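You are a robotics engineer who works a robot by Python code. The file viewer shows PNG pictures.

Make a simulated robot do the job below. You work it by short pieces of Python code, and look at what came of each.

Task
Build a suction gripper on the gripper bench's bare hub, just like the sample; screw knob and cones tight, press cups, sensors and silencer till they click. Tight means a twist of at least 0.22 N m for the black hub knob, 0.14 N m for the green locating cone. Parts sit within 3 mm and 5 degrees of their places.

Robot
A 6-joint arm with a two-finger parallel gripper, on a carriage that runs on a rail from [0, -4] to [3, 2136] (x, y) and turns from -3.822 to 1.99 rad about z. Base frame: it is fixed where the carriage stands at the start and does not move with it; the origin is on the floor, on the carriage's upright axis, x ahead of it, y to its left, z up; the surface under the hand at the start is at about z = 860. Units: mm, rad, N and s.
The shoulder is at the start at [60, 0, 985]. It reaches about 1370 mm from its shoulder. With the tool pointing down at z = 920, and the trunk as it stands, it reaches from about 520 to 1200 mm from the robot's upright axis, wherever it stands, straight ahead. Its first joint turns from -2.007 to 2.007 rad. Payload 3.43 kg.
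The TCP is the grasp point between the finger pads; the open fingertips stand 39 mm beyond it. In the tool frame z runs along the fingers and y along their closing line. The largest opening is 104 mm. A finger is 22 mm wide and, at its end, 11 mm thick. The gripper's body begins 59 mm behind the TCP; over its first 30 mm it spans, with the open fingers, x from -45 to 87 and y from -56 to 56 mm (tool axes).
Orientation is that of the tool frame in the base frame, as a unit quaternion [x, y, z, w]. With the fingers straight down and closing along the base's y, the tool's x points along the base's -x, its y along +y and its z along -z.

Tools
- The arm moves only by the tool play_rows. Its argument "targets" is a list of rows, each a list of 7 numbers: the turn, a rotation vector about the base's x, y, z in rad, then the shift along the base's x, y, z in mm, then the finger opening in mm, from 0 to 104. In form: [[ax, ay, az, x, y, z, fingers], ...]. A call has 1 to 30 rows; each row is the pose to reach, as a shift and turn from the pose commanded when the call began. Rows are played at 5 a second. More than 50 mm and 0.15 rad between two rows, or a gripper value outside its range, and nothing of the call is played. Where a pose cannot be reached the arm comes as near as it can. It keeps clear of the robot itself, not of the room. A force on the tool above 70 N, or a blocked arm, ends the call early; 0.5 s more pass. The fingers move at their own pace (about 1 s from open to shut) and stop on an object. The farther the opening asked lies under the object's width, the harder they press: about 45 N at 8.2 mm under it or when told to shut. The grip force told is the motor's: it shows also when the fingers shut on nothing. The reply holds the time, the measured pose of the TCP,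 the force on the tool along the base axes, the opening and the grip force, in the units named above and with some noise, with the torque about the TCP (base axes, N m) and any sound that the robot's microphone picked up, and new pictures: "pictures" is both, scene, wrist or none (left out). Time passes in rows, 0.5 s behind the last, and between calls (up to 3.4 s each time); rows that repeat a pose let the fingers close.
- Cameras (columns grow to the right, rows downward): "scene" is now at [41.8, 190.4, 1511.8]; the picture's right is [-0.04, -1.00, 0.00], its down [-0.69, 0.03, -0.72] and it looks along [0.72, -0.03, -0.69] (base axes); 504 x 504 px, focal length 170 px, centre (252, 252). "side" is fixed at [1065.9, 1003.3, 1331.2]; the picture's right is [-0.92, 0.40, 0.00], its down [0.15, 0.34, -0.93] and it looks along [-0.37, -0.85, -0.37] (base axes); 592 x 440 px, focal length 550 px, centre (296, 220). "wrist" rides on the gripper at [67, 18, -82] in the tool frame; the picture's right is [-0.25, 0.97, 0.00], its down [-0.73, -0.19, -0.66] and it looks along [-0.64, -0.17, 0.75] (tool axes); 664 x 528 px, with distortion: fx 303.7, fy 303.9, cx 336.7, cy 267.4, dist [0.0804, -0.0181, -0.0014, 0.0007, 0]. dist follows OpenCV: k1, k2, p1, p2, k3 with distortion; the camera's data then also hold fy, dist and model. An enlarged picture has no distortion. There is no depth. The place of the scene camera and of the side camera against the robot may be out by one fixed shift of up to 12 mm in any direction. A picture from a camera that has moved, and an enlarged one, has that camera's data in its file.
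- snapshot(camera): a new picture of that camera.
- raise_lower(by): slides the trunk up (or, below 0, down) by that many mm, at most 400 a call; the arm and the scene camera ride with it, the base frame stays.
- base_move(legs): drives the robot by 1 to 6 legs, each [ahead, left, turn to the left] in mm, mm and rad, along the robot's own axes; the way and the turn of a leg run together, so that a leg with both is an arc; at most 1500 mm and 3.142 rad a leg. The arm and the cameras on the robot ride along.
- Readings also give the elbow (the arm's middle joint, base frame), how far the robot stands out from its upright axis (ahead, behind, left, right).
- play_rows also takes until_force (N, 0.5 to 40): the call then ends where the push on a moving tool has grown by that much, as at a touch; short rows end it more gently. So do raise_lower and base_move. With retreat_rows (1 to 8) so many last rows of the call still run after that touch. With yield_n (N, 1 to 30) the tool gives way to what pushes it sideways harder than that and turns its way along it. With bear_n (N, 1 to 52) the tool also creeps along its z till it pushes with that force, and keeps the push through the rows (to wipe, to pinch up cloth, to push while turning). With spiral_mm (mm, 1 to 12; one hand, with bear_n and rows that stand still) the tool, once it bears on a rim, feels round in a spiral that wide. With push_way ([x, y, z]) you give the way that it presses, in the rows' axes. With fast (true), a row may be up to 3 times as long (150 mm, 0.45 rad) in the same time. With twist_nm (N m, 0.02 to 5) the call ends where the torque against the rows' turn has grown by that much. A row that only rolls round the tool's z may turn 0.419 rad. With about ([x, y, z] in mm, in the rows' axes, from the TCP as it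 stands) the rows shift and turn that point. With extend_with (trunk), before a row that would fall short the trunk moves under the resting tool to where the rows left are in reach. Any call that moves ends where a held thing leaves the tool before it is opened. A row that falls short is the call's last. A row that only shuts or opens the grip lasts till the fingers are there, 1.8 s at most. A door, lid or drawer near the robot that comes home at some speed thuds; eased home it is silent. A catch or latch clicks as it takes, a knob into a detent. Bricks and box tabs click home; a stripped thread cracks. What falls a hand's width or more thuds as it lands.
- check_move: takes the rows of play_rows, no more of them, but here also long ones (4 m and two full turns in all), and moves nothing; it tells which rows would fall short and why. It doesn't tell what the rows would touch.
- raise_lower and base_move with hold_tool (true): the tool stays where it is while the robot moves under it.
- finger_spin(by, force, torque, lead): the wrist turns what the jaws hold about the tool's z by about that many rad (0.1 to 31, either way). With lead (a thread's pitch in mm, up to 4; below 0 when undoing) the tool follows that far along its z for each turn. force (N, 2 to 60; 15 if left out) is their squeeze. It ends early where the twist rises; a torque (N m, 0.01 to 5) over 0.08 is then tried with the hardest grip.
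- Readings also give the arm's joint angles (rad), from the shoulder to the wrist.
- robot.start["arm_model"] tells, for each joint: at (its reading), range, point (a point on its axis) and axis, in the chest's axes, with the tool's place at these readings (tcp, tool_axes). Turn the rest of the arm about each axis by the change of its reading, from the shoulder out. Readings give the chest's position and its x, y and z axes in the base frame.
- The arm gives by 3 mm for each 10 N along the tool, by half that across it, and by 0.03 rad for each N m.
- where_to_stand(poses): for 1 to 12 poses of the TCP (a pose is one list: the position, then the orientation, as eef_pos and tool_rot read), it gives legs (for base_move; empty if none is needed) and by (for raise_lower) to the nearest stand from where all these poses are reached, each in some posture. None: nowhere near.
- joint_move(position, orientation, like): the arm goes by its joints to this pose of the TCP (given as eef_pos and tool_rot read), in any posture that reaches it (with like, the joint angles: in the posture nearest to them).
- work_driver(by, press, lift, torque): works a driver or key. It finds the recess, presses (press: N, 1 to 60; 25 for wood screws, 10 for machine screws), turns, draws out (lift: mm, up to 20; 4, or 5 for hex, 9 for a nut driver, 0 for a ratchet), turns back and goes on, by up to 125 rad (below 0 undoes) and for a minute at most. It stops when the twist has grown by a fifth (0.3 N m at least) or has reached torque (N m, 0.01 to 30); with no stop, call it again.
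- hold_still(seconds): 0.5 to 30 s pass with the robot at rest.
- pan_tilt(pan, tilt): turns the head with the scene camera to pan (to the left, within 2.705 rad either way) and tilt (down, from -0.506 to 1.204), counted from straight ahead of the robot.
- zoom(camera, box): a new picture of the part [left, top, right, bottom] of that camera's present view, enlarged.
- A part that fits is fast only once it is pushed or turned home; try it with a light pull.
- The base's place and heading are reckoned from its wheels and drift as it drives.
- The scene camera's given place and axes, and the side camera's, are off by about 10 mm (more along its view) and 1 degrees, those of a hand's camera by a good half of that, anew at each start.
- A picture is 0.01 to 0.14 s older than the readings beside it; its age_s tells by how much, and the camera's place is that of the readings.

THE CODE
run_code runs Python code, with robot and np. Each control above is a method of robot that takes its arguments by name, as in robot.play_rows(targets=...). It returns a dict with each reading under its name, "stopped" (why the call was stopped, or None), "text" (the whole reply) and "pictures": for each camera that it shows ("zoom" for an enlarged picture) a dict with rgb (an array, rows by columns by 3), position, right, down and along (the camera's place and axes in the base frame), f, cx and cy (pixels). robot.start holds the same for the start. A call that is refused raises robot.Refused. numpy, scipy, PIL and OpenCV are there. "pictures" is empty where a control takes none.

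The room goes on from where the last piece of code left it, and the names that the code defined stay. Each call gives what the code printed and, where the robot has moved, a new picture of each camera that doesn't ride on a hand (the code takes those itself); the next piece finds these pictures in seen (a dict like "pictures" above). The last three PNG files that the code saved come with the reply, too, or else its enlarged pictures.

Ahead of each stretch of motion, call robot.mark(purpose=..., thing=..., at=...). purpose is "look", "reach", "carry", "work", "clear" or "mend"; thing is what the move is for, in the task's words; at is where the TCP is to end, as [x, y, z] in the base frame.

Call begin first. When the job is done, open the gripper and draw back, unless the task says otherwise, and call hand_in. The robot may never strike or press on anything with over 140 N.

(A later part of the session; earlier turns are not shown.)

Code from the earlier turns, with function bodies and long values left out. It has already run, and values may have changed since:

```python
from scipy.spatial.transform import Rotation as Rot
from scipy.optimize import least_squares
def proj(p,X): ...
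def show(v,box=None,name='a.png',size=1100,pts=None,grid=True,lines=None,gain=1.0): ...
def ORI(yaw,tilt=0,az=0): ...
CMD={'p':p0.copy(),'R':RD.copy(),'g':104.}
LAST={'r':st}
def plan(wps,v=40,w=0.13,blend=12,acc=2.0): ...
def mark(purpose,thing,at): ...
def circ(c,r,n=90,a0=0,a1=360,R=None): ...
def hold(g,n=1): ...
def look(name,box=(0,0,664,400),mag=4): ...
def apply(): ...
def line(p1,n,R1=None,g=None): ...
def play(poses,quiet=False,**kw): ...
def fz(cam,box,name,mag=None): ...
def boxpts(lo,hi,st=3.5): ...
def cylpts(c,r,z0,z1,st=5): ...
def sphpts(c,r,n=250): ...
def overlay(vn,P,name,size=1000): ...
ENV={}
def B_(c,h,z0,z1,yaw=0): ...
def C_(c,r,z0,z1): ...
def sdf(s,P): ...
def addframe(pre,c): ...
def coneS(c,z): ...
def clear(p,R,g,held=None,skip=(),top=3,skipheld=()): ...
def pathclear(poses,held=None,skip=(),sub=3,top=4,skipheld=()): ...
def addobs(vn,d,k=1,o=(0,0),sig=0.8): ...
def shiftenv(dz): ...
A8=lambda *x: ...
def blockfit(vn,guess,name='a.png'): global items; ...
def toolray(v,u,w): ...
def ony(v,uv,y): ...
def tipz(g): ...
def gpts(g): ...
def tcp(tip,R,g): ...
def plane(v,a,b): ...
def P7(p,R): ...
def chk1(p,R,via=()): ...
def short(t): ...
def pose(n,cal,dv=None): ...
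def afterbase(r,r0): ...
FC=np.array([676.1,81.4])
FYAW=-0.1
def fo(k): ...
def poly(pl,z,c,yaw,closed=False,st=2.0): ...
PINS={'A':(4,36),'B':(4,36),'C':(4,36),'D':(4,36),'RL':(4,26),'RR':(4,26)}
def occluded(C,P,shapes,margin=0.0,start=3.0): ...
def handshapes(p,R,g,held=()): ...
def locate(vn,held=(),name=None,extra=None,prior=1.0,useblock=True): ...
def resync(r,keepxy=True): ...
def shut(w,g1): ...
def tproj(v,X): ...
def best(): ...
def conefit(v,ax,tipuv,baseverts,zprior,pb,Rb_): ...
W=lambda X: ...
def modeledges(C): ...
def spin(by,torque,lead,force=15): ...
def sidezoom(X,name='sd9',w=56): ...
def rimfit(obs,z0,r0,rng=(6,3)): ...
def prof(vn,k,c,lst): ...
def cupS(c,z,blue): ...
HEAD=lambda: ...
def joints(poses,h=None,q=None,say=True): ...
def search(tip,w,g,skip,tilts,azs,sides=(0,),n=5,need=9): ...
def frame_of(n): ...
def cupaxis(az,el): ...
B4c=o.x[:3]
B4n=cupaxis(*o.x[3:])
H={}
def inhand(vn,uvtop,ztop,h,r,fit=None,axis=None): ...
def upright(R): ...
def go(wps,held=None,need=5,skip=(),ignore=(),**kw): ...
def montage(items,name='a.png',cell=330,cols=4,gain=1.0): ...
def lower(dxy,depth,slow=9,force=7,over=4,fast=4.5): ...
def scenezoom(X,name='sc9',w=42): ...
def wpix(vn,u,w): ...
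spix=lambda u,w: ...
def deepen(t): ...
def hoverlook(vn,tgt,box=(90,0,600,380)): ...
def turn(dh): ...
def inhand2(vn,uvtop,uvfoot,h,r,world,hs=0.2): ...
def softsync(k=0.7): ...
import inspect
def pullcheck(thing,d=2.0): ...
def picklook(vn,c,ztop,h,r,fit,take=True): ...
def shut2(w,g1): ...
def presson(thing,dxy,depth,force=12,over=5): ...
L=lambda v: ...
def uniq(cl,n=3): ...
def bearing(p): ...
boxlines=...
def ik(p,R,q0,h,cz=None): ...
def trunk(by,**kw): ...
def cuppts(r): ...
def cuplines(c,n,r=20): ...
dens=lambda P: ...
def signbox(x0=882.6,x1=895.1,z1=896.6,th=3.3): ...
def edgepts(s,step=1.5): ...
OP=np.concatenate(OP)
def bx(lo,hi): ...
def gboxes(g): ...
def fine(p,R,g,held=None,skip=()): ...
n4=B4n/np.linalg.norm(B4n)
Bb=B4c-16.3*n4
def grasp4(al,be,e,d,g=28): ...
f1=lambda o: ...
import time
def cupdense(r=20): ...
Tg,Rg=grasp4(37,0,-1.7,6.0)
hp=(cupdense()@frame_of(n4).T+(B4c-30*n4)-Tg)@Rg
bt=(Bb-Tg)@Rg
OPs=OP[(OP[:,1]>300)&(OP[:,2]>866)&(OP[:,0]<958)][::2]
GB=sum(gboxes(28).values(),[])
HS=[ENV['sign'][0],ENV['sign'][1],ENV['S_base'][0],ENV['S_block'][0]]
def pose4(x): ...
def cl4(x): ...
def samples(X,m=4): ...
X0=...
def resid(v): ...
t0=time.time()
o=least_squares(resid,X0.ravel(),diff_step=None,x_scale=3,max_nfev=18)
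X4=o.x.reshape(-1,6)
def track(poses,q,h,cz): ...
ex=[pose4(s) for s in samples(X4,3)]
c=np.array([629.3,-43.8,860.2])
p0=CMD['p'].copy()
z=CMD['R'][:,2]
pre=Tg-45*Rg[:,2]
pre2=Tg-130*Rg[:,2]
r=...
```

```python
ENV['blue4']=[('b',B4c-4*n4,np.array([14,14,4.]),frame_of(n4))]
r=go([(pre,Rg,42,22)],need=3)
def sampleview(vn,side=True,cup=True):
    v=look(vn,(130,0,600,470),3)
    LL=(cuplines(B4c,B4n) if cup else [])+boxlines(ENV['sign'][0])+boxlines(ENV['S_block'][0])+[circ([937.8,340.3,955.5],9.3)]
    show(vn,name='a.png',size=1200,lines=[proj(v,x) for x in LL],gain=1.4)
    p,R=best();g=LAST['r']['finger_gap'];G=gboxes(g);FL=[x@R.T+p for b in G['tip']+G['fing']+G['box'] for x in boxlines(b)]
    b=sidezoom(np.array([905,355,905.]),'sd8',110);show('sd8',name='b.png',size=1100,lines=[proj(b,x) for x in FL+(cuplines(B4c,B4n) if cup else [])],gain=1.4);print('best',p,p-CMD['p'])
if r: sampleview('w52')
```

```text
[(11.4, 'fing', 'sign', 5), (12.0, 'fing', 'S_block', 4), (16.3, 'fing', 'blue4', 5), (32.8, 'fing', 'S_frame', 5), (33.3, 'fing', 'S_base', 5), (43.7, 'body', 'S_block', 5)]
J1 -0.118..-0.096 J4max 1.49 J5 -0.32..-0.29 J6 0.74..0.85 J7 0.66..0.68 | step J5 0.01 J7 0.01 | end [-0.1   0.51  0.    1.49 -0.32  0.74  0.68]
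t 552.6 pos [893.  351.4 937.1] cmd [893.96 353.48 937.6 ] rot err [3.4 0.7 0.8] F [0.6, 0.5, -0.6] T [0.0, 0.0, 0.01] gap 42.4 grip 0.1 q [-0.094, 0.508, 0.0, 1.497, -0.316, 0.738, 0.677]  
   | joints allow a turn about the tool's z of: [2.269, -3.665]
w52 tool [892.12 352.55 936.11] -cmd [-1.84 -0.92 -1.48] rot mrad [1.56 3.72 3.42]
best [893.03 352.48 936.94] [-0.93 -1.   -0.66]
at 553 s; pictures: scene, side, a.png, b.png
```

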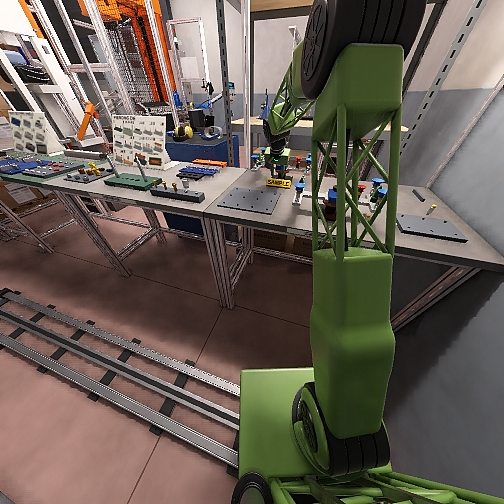

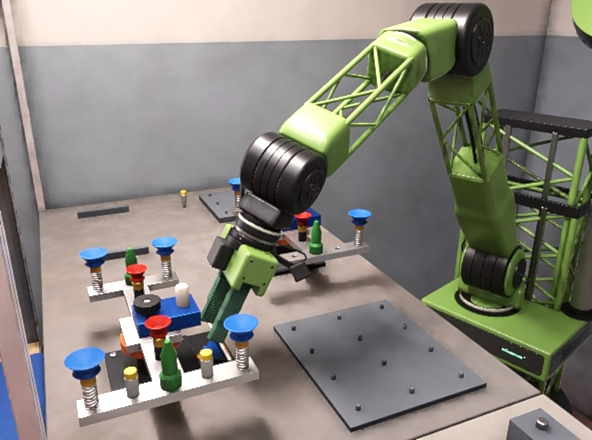

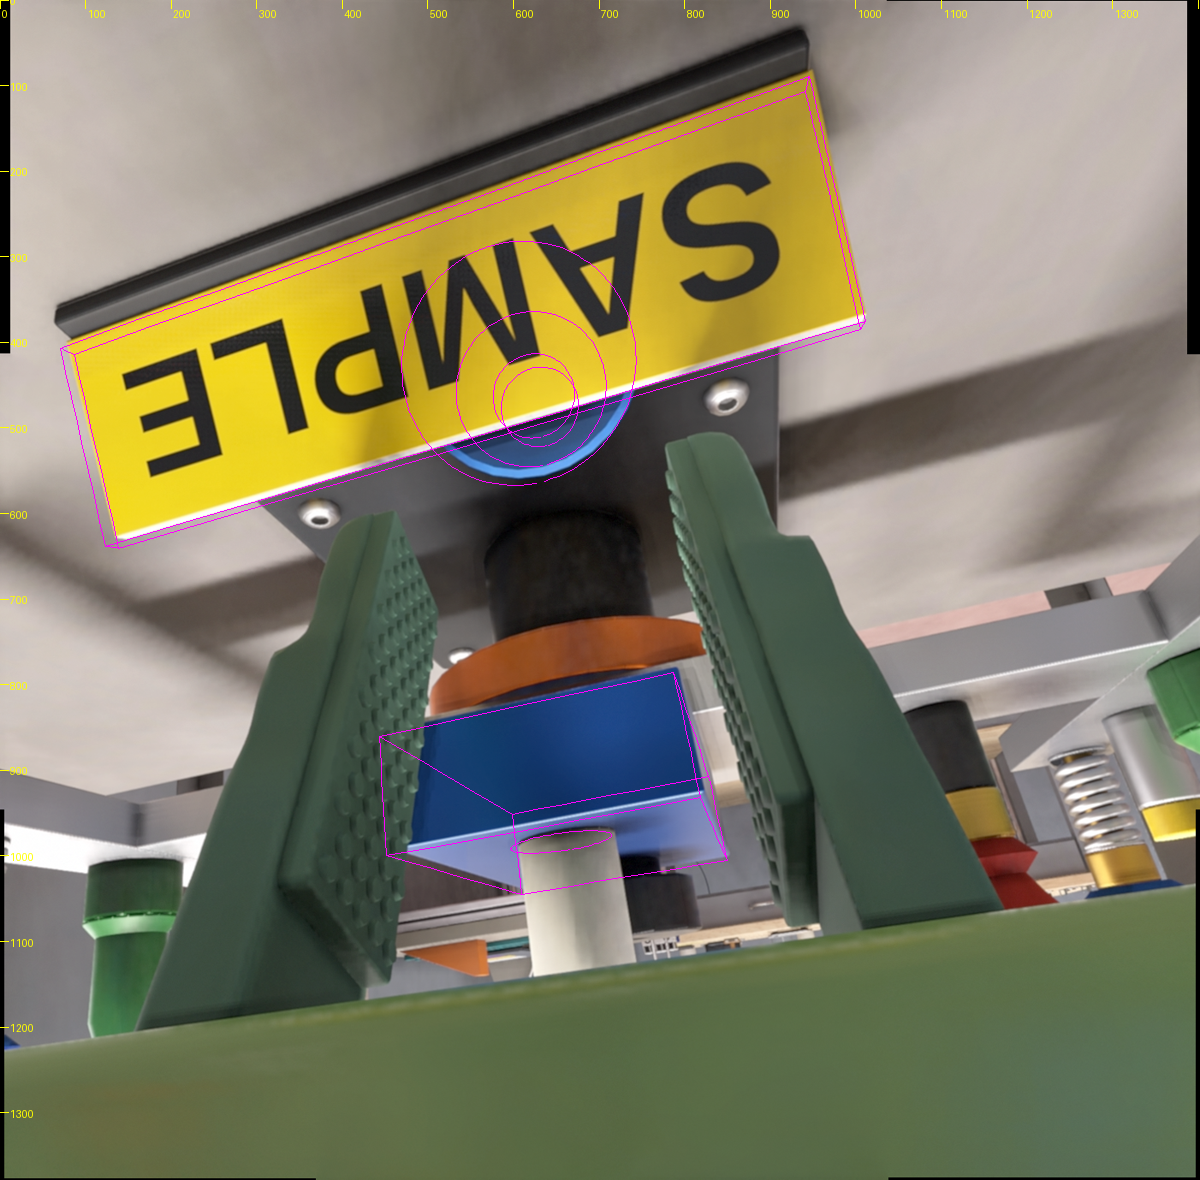

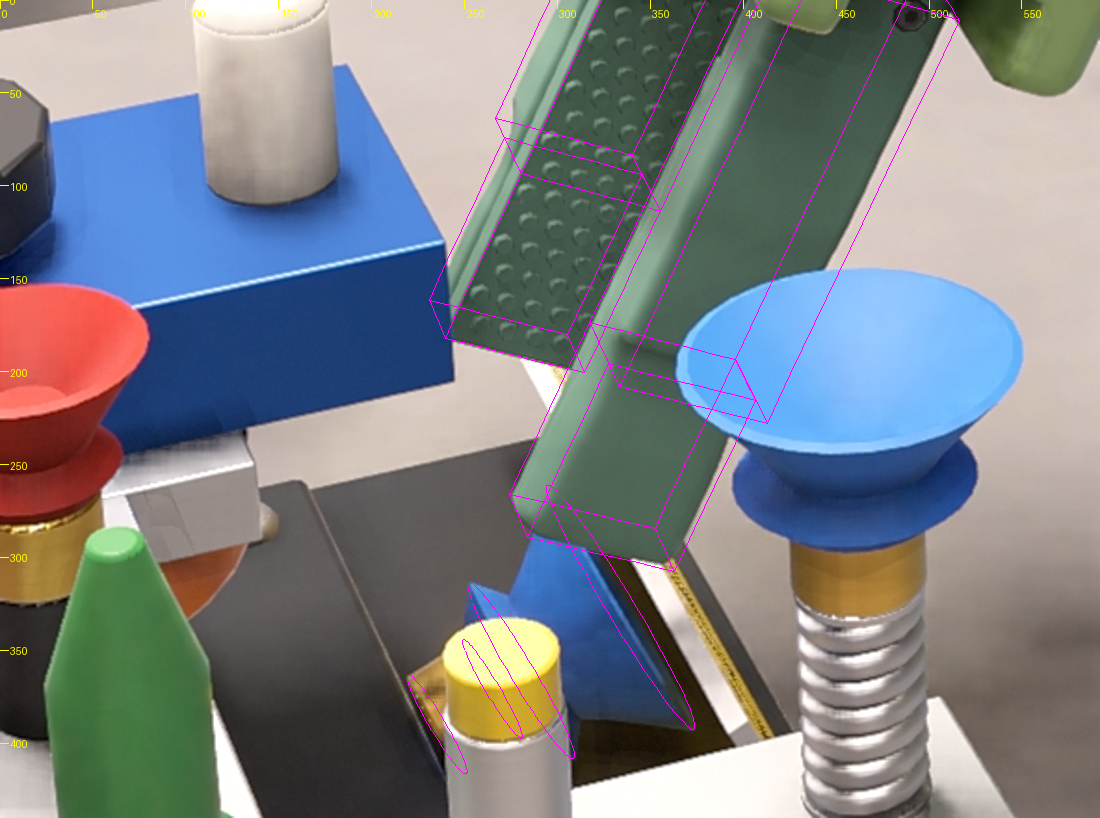

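```python
OFF=np.array([1.1,2.0,0.9]);T=Tg+OFF
ps=plan([(T-30*Rg[:,2],Rg,42,8),(T-10*Rg[:,2],Rg,42,8),(T,Rg,42,5)],acc=1.0)
r=play(ps,until_force=4)
sampleview('w53')
b=sidezoom(np.array([925,355,975.]),'sd7',110);p,R=best()
show('sd7',name='c.png',size=900,lines=[proj(b,x@R.T+p) for bb in gboxes(42)['box']+gboxes(42)['body'] for x in boxlines(bb)],gain=1.4)
```

```text
t 555.2 pos [916.9 353.4 900.4] cmd [915.46 354.3  898.4 ] rot err [4.8 0.6 3.2] F [0.5, -0.2, -0.8] T [-0.04, -0.01, -0.04] gap 42.4 grip 0.1 q [-0.084, 0.555, 0.0, 1.494, -0.325, 0.693, 0.682]  
   | joints allow a turn about the tool's z of: [2.269, -3.665]
w53 tool [914.93 352.99 899.63] -cmd [-0.53 -1.31  1.23] rot mrad [0.26 2.8  2.27]
best [915.76 353.56 899.48] [ 0.3  -0.74  1.08]
at 555 s; pictures: scene, side, a.png, b.png, c.png
```

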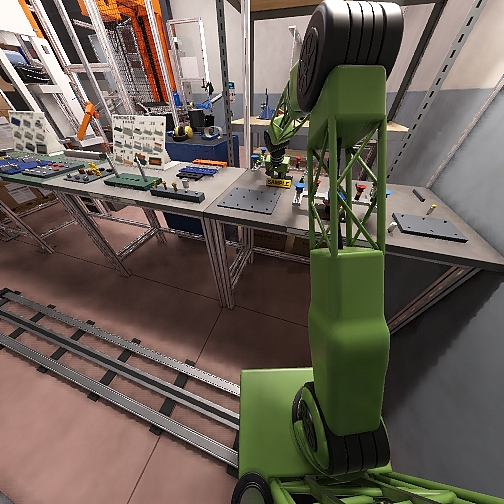

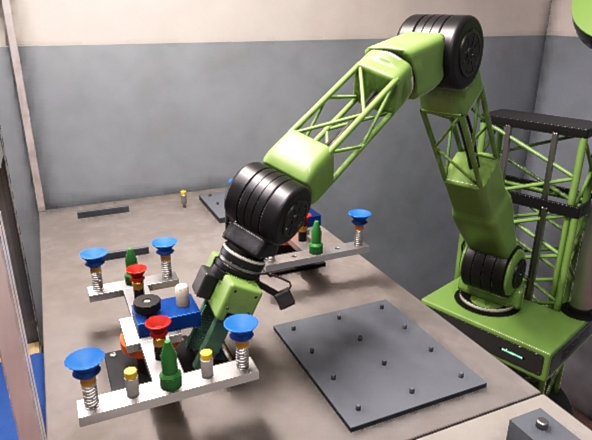

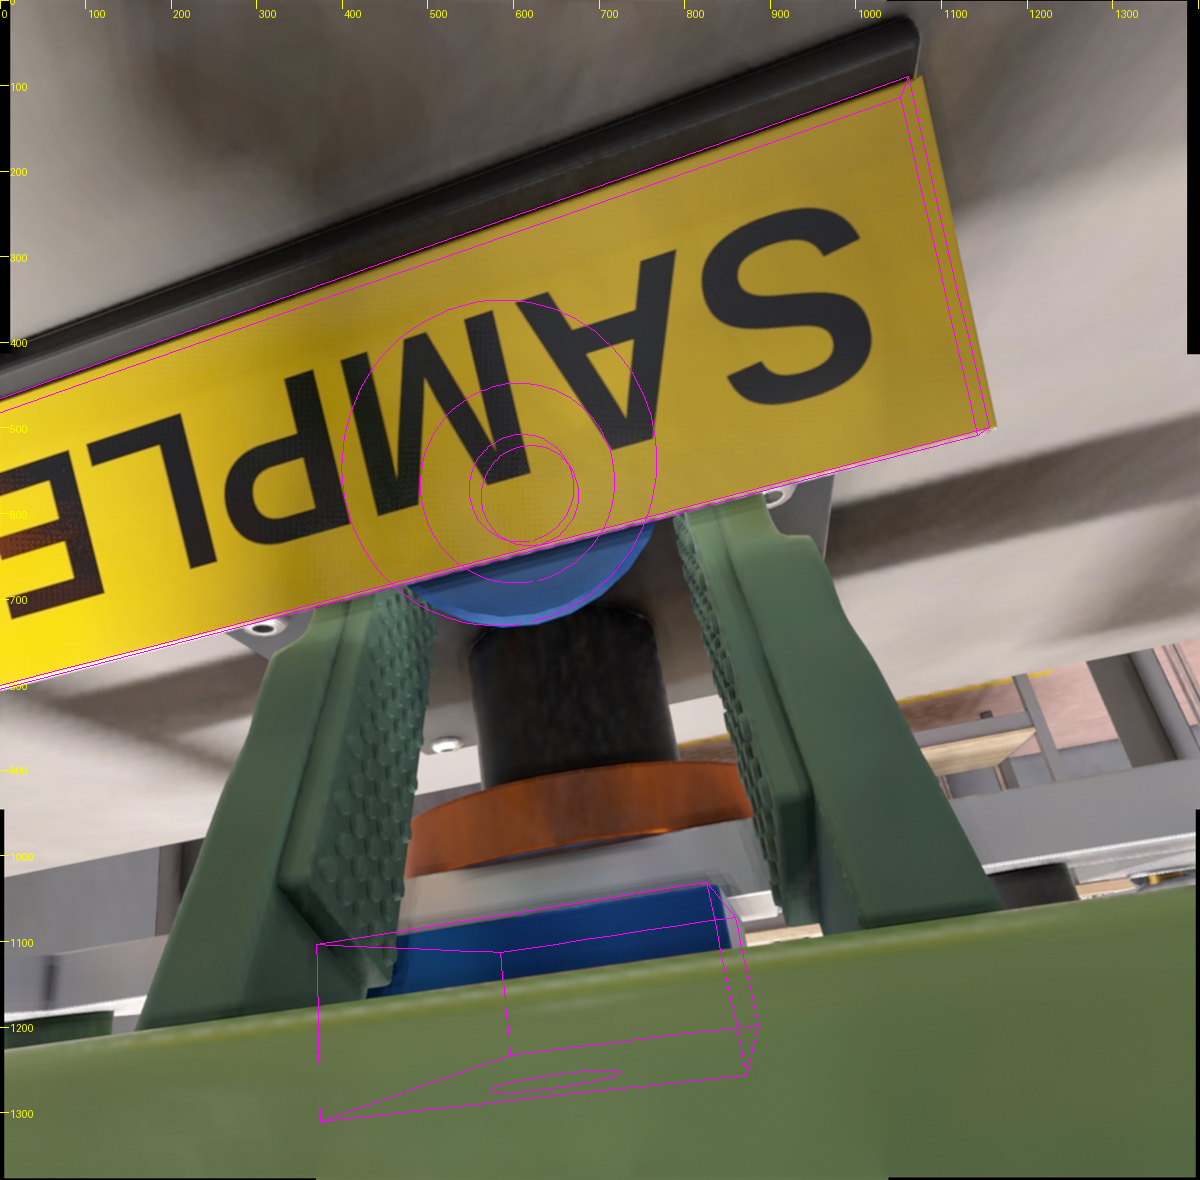

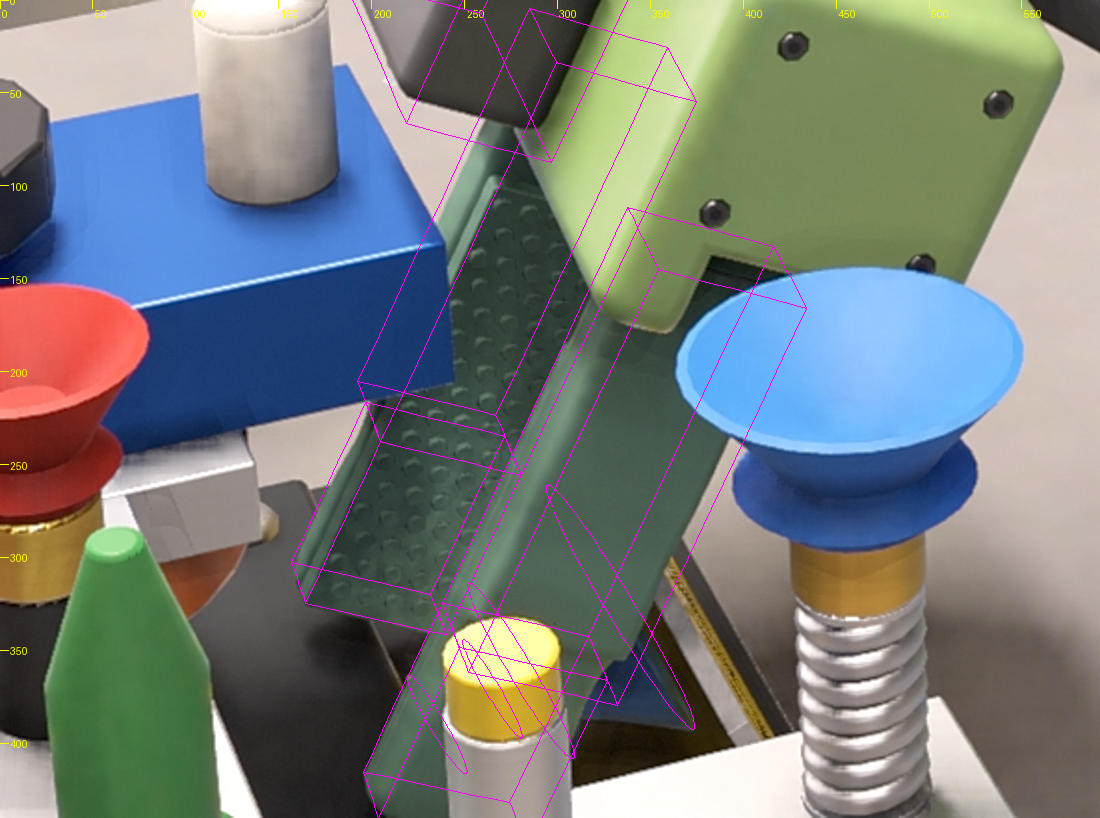

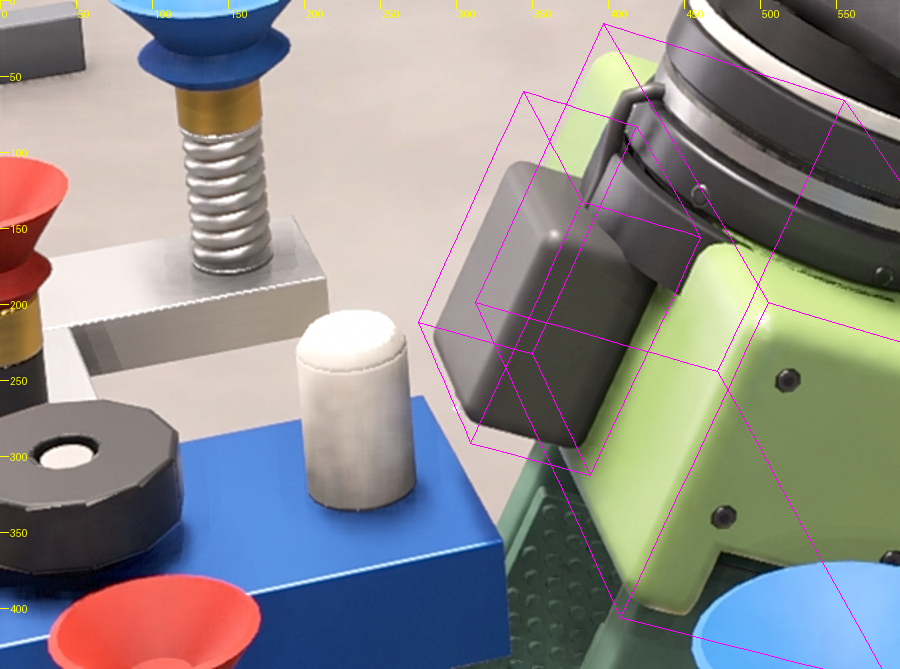

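```python
p=CMD['p']+[-0.45,0.8,-1.3];R=CMD['R']
r=play([(p,R,39),(p,R,35),(p,R,31),(p,R,26),(p,R,20.5)])
sampleview('w54')
```

```text
t 557.0 pos [915.1 352.3 898.1] cmd [915.01 355.1  897.1 ] rot err [4.8 0.6 3.2] F [0.1, 0.6, 0.5] T [0.0, -0.03, 0.03] gap 27.6 grip 26.3 q [-0.084, 0.555, 0.0, 1.497, -0.326, 0.689, 0.686]  
   | mean force: [0.12, -0.21, -0.09]
   | joints allow a turn about the tool's z of: [2.269, -3.665]
w54 tool [914.43 352.65 897.71] -cmd [-0.58 -2.45  0.6 ] rot mrad [0.64 1.94 0.68]
best [914.85 353.35 897.64] [-0.16 -1.75  0.53]
at 557 s; pictures: scene, side, a.png, b.png
```

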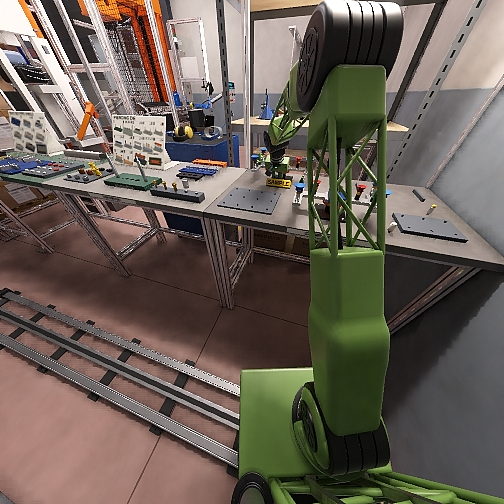

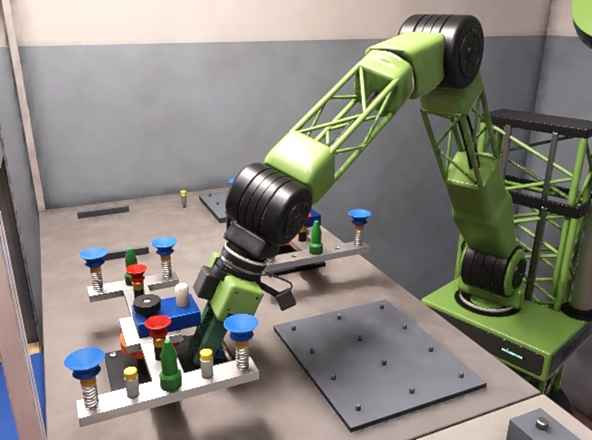

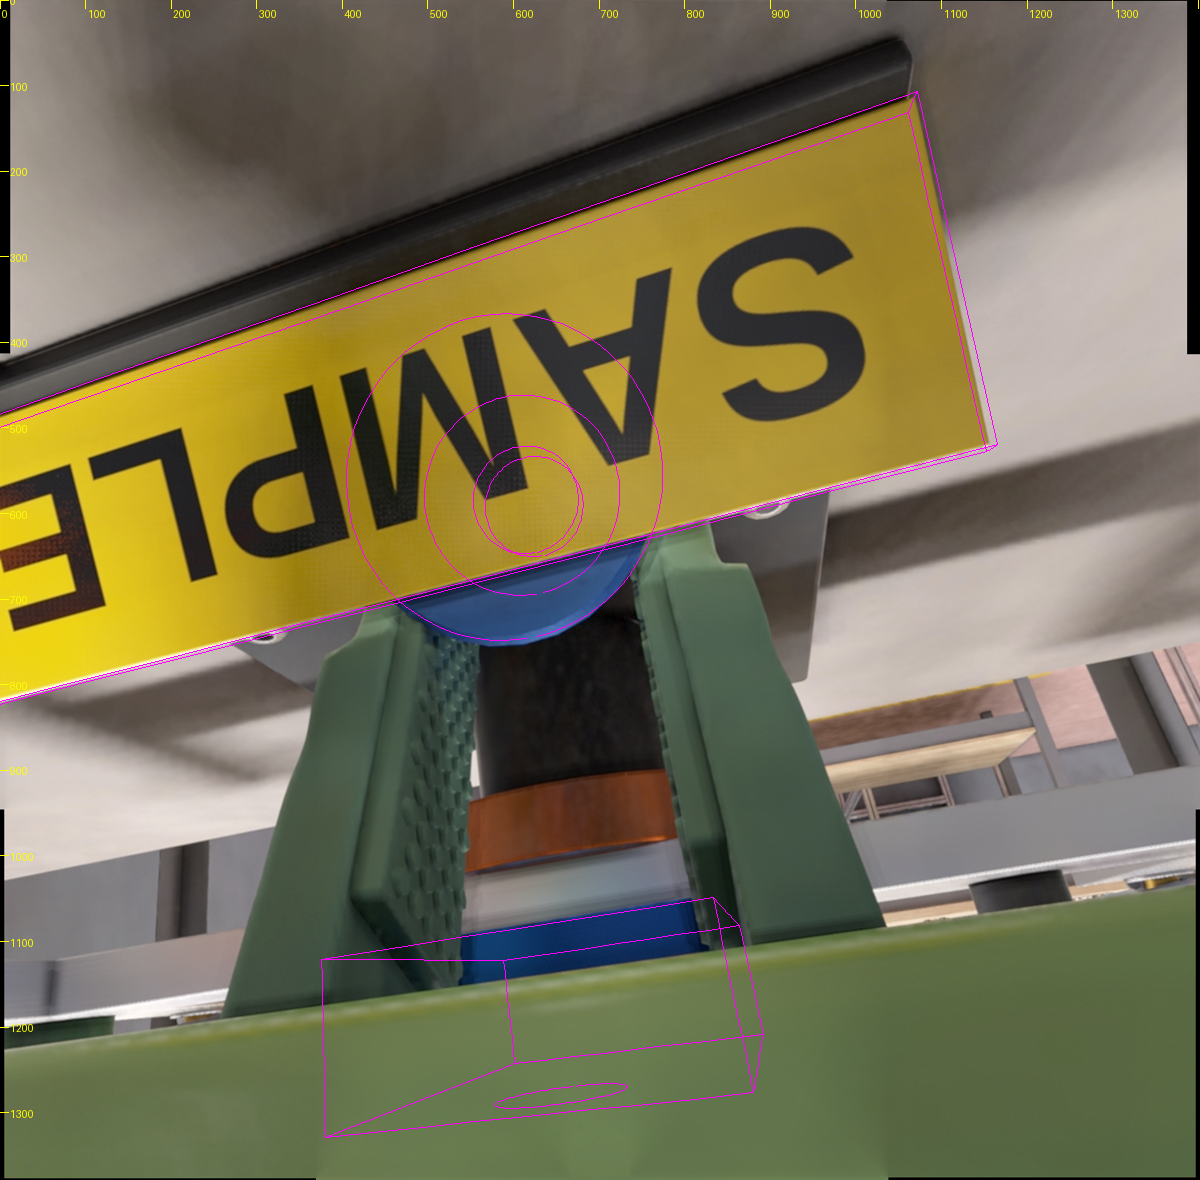

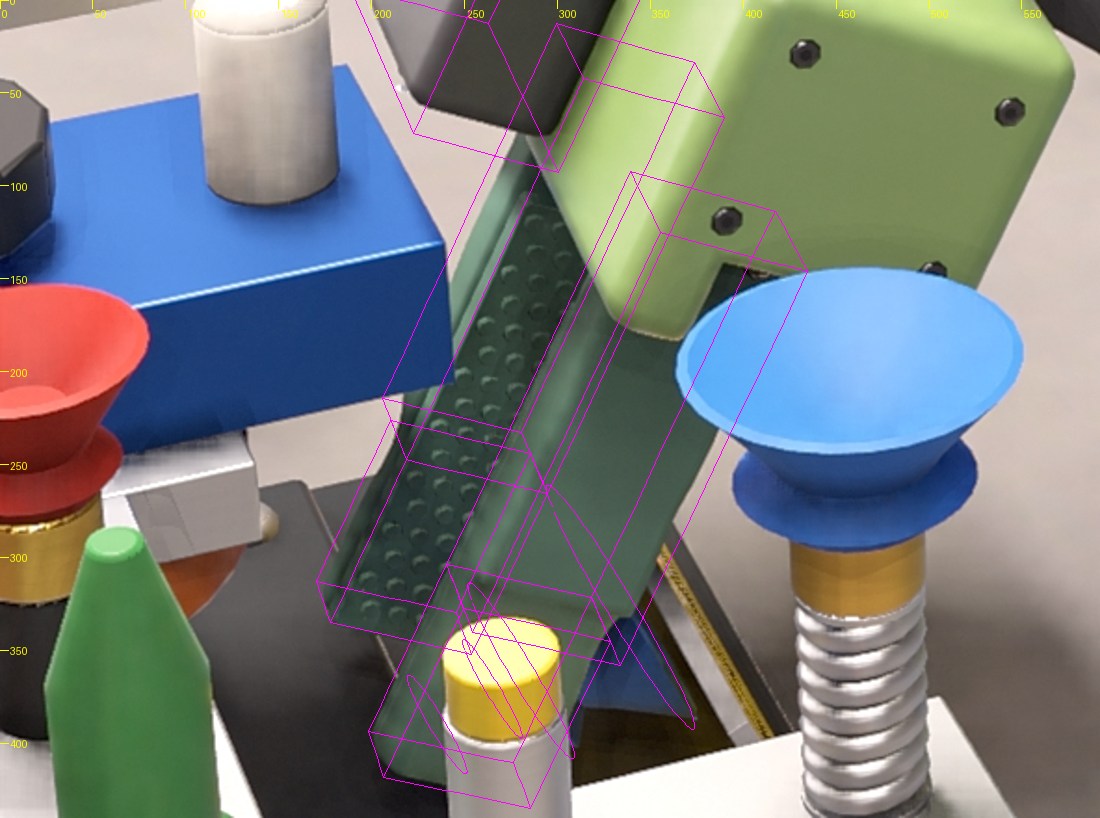

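```python
OFF=CMD['p']-Tg+[-0.3,0,-0.3];ENV.pop('blue4')
def wp4(x,v): p,R=pose4(np.array(x,float));return (p+OFF,R,CMD['g'],v)
mark('carry','blue cup',np.r_[fo('A'),1000])
ps=plan([wp4([2.2,1,5,0.5,-2.5,0.3],4),wp4([5,12,11.5,2,-8.5,1.3],7),wp4([8.5,33,11.5,7.5,-11.5,0.1],9)],acc=1.0,w=0.06)
print(len(ps),[f1(fine(p-OFF,R,28,hp)[:1]) for p,R,g in ps]);joints(ps)
r=play(ps,until_force=4)
def cupview(vn,X,w=110):
    v=look(vn,(200,60,480,380),4);CL=[(x-Tg)@Rg for x in cuplines(B4c,B4n)] if H.get('CL') is None else H['CL']
    show(vn,name='a.png',size=900,lines=[tproj(v,x) for x in CL],gain=1.4)
    p,R=best();G=gboxes(LAST['r']['finger_gap'])
    b=sidezoom(X,'sd8',w);show('sd8',name='b.png',size=1000,lines=[proj(b,x@R.T+p) for x in CL+[y for bb in G['tip'] for y in boxlines(bb)]],gain=1.4)
cupview('w55',np.array([905,375,895.]))
```

```text
Traceback (most recent call last):
  File "code161", line 3, in <module>
    mark('carry','blue cup',np.r_[fo('A'),1000])
                                  ~~^^^^^
  File "code62", line 2, in fo
    def fo(k): return FC+RZ(FYAW)[:2,:2]@np.array(OFF[k] if isinstance(k,str) else k)
                                                  ~~~^^^
IndexError: only integers, slices (`:`), ellipsis (`...`), numpy.newaxis (`None`) and integer or boolean arrays are valid indices
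at 557 s; pictures: none, as the robot has not moved
```

```python
DOFF=OFF.copy();print(FC,FYAW,PINS)
for k in ['stemA','stemB','stemC','stemD','stemRL','stemRR','stL','stR','S_s1','S_s2','cupB','cupC','cupD','cupRL','cupRR','sprA','coneL','coneR']:print(k,ENV[k][0][1][:2].round(2))
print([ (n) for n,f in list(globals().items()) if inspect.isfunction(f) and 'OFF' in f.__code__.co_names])
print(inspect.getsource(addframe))
```

```text
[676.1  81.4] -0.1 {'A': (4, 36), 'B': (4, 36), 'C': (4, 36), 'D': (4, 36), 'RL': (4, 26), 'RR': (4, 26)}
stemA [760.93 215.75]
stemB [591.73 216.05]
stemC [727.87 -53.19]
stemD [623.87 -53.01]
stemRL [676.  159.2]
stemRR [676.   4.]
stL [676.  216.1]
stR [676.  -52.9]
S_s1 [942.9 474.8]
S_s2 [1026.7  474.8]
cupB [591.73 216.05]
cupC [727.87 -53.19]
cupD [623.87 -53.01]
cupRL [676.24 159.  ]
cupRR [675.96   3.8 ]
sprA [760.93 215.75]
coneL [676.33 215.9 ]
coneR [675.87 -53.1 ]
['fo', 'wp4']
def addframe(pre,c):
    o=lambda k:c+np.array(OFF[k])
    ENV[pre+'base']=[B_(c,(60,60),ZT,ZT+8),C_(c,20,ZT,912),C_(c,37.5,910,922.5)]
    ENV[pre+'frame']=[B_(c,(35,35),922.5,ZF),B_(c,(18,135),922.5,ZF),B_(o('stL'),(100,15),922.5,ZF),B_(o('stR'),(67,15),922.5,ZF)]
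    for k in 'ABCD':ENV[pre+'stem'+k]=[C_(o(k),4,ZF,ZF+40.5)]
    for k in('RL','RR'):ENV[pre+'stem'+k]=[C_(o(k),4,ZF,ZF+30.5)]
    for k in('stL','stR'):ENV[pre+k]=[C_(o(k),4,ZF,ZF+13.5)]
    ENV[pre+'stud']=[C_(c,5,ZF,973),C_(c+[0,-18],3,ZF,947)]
at 557 s; pictures: none, as the robot has not moved
```

```python
OFF={'A':(84.6,134.5),'B':(-84.6,134.5),'C':(52,-134.5),'D':(-52,-134.5),'RL':(0,77.6),'RR':(0,-77.6),'stL':(0,134.5),'stR':(0,-134.5),'s1':(-41.9,134.5),'s2':(41.9,134.5)}
print({k:fo(k).round(2) for k in OFF})
def wp4(x,v): p,R=pose4(np.array(x,float));return (p+DOFF,R,CMD['g'],v)
mark('carry','blue cup',np.r_[fo('A'),1000])
ps=plan([wp4([2.2,1,5,0.5,-2.5,0.3],4),wp4([5,12,11.5,2,-8.5,1.3],7),wp4([8.5,33,11.5,7.5,-11.5,0.1],9)],acc=1.0,w=0.06)
print(len(ps),[f1(fine(p-DOFF,R,28,hp)[:1]) for p,R,g in ps]);joints(ps)
r=play(ps,until_force=4)
def cupview(vn,X,w=110):
    v=look(vn,(200,60,480,380),4);CL=[(x-Tg)@Rg for x in cuplines(B4c,B4n)] if H.get('CL') is None else H['CL']
    show(vn,name='a.png',size=900,lines=[tproj(v,x) for x in CL],gain=1.4)
    p,R=best();G=gboxes(LAST['r']['finger_gap'])
    b=sidezoom(X,'sd8',w);show('sd8',name='b.png',size=1000,lines=[proj(b,x@R.T+p) for x in CL+[y for bb in G['tip'] for y in boxlines(bb)]],gain=1.4)
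cupview('w55',np.array([905,375,895.]))
```

```text
{'A': array([760.93, 215.75]), 'B': array([591.73, 216.05]), 'C': array([727.87, -53.19]), 'D': array([623.87, -53.01]), 'RL': array([676.24, 159.  ]), 'RR': array([675.96,   3.8 ]), 'stL': array([676.33, 215.9 ]), 'stR': array([675.87, -53.1 ]), 's1': array([634.43, 215.97]), 's2': array([718.23, 215.83])}
6 [[(1.42, 'held', 'S_base')], [(1.59, 'held', 'S_base')], [(4.55, 'held', 'signplate')], [(5.72, 'held', 'signplate')], [(7.43, 'held', 'signplate')], [(7.67, 'held', 'S_base')]]
J1 -0.111..-0.084 J4max 1.58 J5 -0.49..-0.33 J6 0.42..0.69 J7 0.69..0.92 | step J5 0.06 J7 0.06 | end [-0.11  0.53  0.    1.58 -0.49  0.42  0.92]
t 559.0 pos [917.9 383.5 908. ] cmd [918.85 385.26 908.3 ] rot err [ 6.1 -4.4  1.5] F [0.0, -0.2, -0.3] T [0.01, -0.03, 0.01] gap 27.6 grip 26.4 q [-0.108, 0.529, 0.0, 1.585, -0.483, 0.412, 0.918]  
   | joints allow a turn about the tool's z of: [2.094, -3.84]
w55 tool [918.99 383.34 908.75] -cmd [ 0.14 -1.92  0.45] rot mrad [ 2.56 -2.05  2.6 ]
at 559 s; pictures: scene, side, a.png, b.png
```

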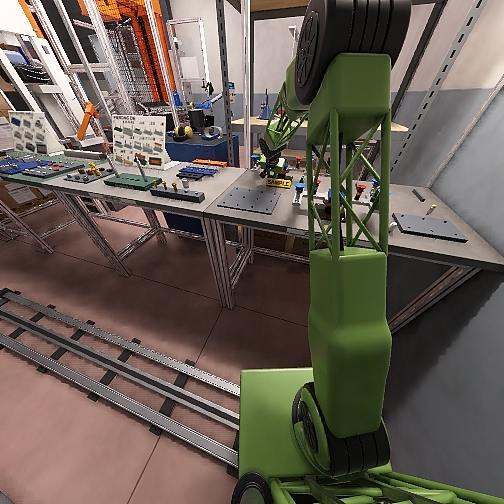

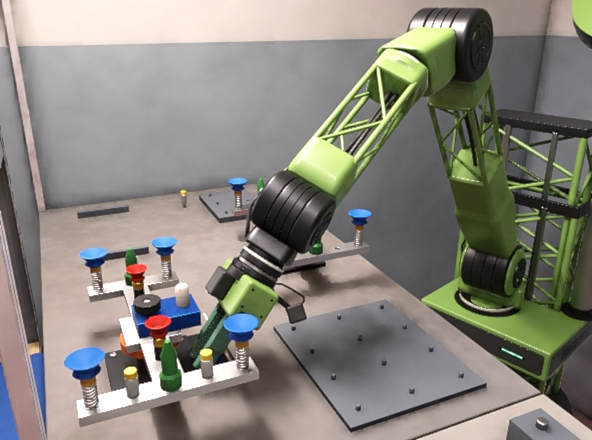

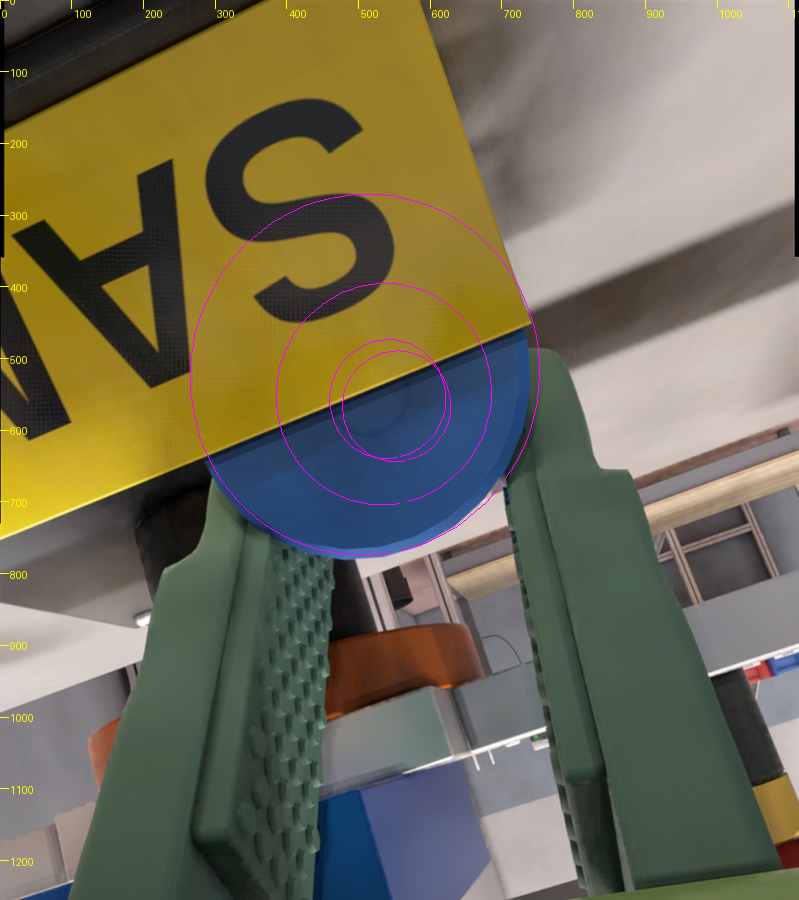

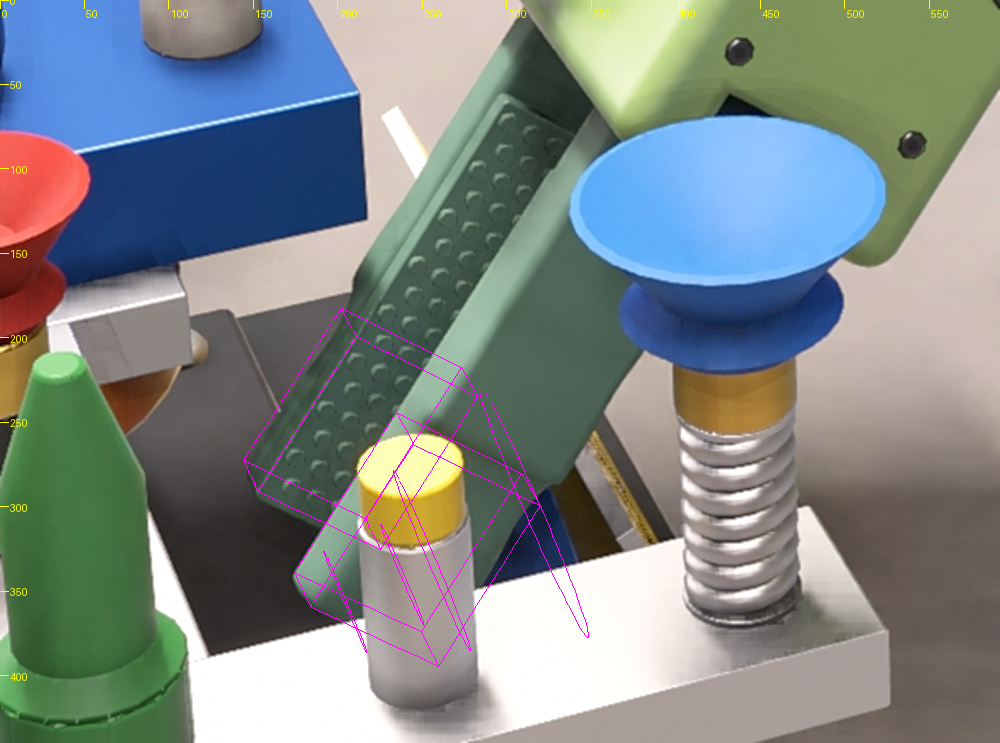

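```python
ps=plan([wp4([8.8,51,13,11,-10.5,-1],9),wp4([11.4,63,26,16,-16.7,-0.4],10),wp4([11.6,63,46.5,14.7,-17.9,0.3],12),wp4([-1,57,66,11,-16,0],16),wp4([-25,45,85,6,-8,0],20)],acc=1.0,w=0.08)
print(len(ps),[f1(fine(p-DOFF,R,28,hp)[:1]) for p,R,g in ps]);joints(ps);print(pathclear(ps,hp,top=4))
r=play(ps,until_force=4)
cupview('w56',CMD['p']+CMD['R']@bt,80)
```

```text
10 [[(7.93, 'held', 'S_base')], [(8.15, 'held', 'signplate')], [(7.99, 'held', 'signplate')], [(7.97, 'fing', 'S_block')], [(7.51, 'held', 'signplate')], [(8.47, 'fing', 'S_block')], [(10.29, 'fing', 'S_block')], [(10.67, 'tip', 'S_block')], [(12.72, 'tip', 'S_block')], [(17.45, 'tip', 'S_block')]]
J1 -0.142..-0.108 J4max 1.60 J5 -0.56..-0.36 J6 0.27..0.62 J7 0.80..1.06 | step J5 0.09 J7 0.10 | end [-0.14  0.47  0.    1.5  -0.36  0.62  0.8 ]
[(5.2, 'body', 'S_cupB', 4), (7.1, 'held', 'S_base', 0), (7.9, 'held', 'sign', 0), (8.7, 'fing', 'S_block', 0)]
t 563.8 pos [886.  398.1 982.8] cmd [886.68 397.82 981.9 ] rot err [ 0.1  2.  -0.8] F [-0.1, 0.6, 0.2] T [0.0, -0.01, 0.01] gap 27.6 grip 26.4 q [-0.141, 0.468, 0.0, 1.503, -0.361, 0.621, 0.798]  
   | joints allow a turn about the tool's z of: [2.094, -3.665]
w56 tool [884.54 397.36 982.65] -cmd [-2.13 -0.47  0.75] rot mrad [-1.53  1.59  1.74]
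at 564 s; pictures: scene, side, a.png, b.png
```

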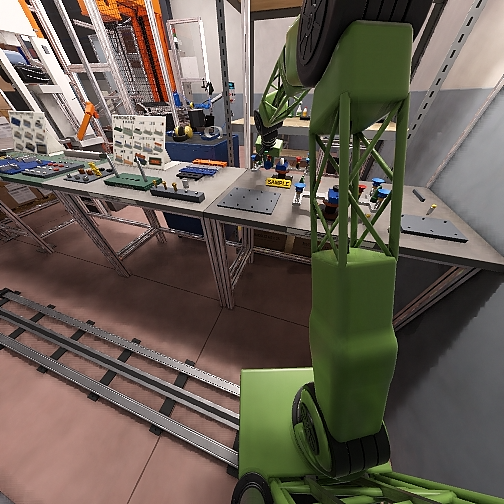

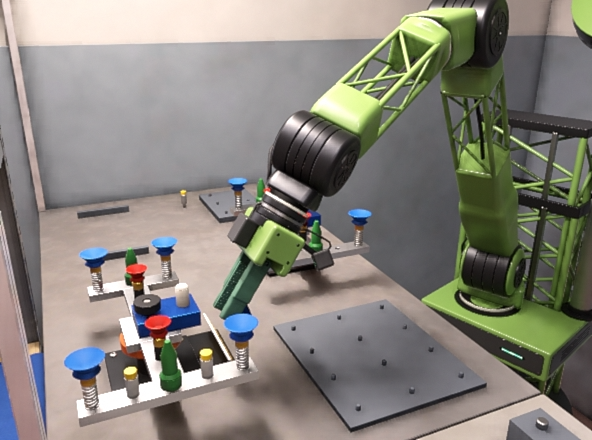

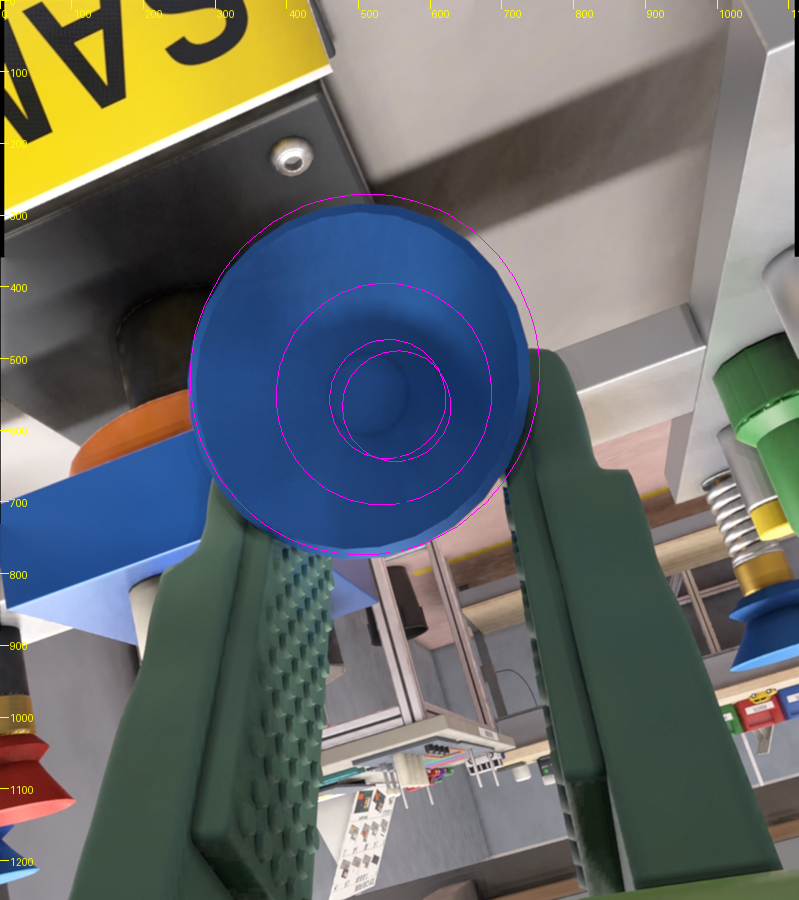

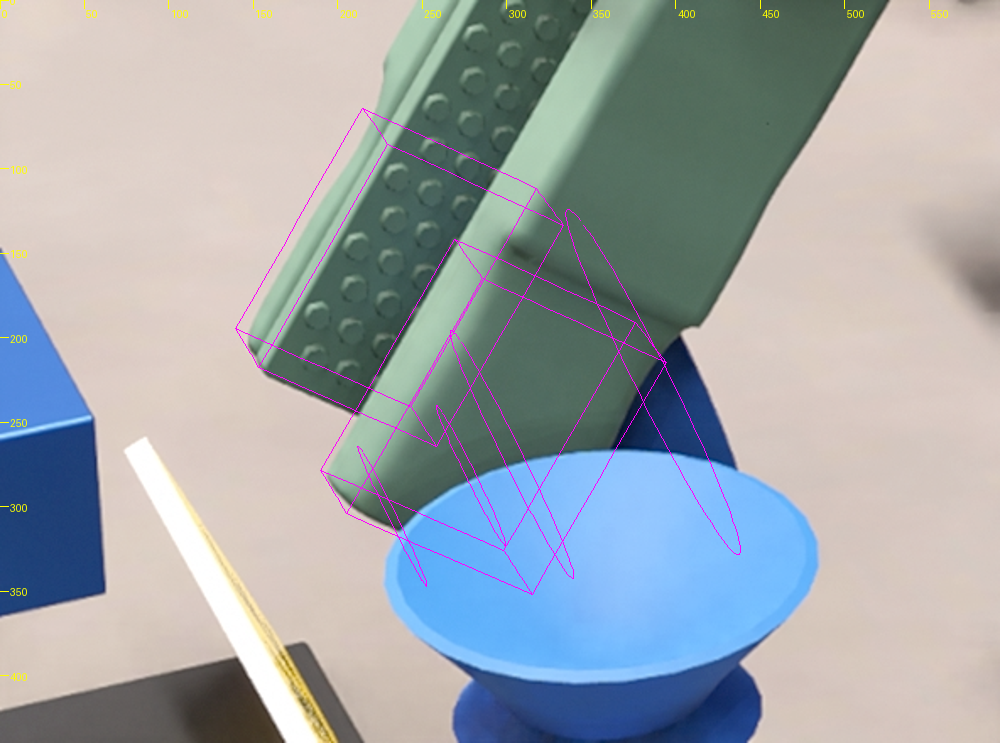

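```python
ax=Rg.T@n4;top=(B4c-Tg)@Rg+[0.3,-0.5,-0.5];ft=top-30*ax
H.update(foot=ft,ax=ax,h=30,r=20,top=top,rf=8);H['pts']=cupdense()@frame_of(ax).T+ft
tgt=np.r_[fo('A'),974.1];R=upright(ORI(0,37,180));T=tgt+[0,0,12]-R@H['foot'];print(T,R)
mark('carry','blue cup',T)
r=go([([850,375,1020],ORI(-2,22,-2),None,30),([810,310,1042],ORI(0,8,180),None),(T+[6,20,25],R,None,30),(T+[0,0,10],R,None,15),(T,R,None,10)],held=H['pts'],need=5,w=0.12)
if r: e=hoverlook('w57',tgt,box=(90,0,600,420))
```

```text
[ 781.73  216.25 1005.79] [[-0.8  0.  -0.6]
 [-0.   1.   0. ]
 [ 0.6  0.  -0.8]]
[(11.9, 'held', 'stemA', 14), (15.4, 'fing', 'stemA', 14), (20.5, 'fing', 'sprA', 14), (21.7, 'fing', 'S_block', 0), (22.1, 'held', 'sprA', 14), (32.7, 'fing', 'S_cupB', 0), (47.8, 'fing', 'frame', 14)]
J1 -0.141..0.108 J4max 1.50 J5 -0.36..0.16 J6 0.62..1.99 J7 0.23..0.80 | step J5 0.08 J7 0.10 | end [0.11 0.59 0.   1.24 0.15 1.94 0.23]
t 567.3 pos [ 779.6  215.5 1006.8] cmd [ 781.73  216.25 1005.79] rot err [-2.5 -2.9 -1.3] F [-0.2, 1.1, -0.7] T [-0.02, 0.0, 0.0] gap 27.6 grip 26.1 q [0.11, 0.583, 0.0, 1.248, 0.145, 1.943, 0.237]  
   | joints allow a turn about the tool's z of: [2.618, -3.142]
w57 tool [ 780.98  214.11 1005.95] -cmd [-0.74 -2.15  0.16] rot mrad [-1.7   2.81 -3.29]
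w57 located: n 152 good 114 dv [-0.43 -0.83  0.7  -0.12  0.13  0.18] +- [0.22 0.22 0.31] mad 0.45 true-cmd [-1.18 -2.97  0.86]
foot err [-1.24 -2.94 12.92]
wrist px per mm x,y,z: u [ 2.3 10.4 -1.6] v [10.6 -2.5 -1.2]
side px per mm x,y,z: u [-8.8  3.5 -0.1] v [ 1.4  3.3 -8.8]
scene px per mm x,y,z: u [ 0.8 -8.8  1.8] v [-2.7 -0.9 -9.1]
at 567 s; pictures: scene, side, a.png
```

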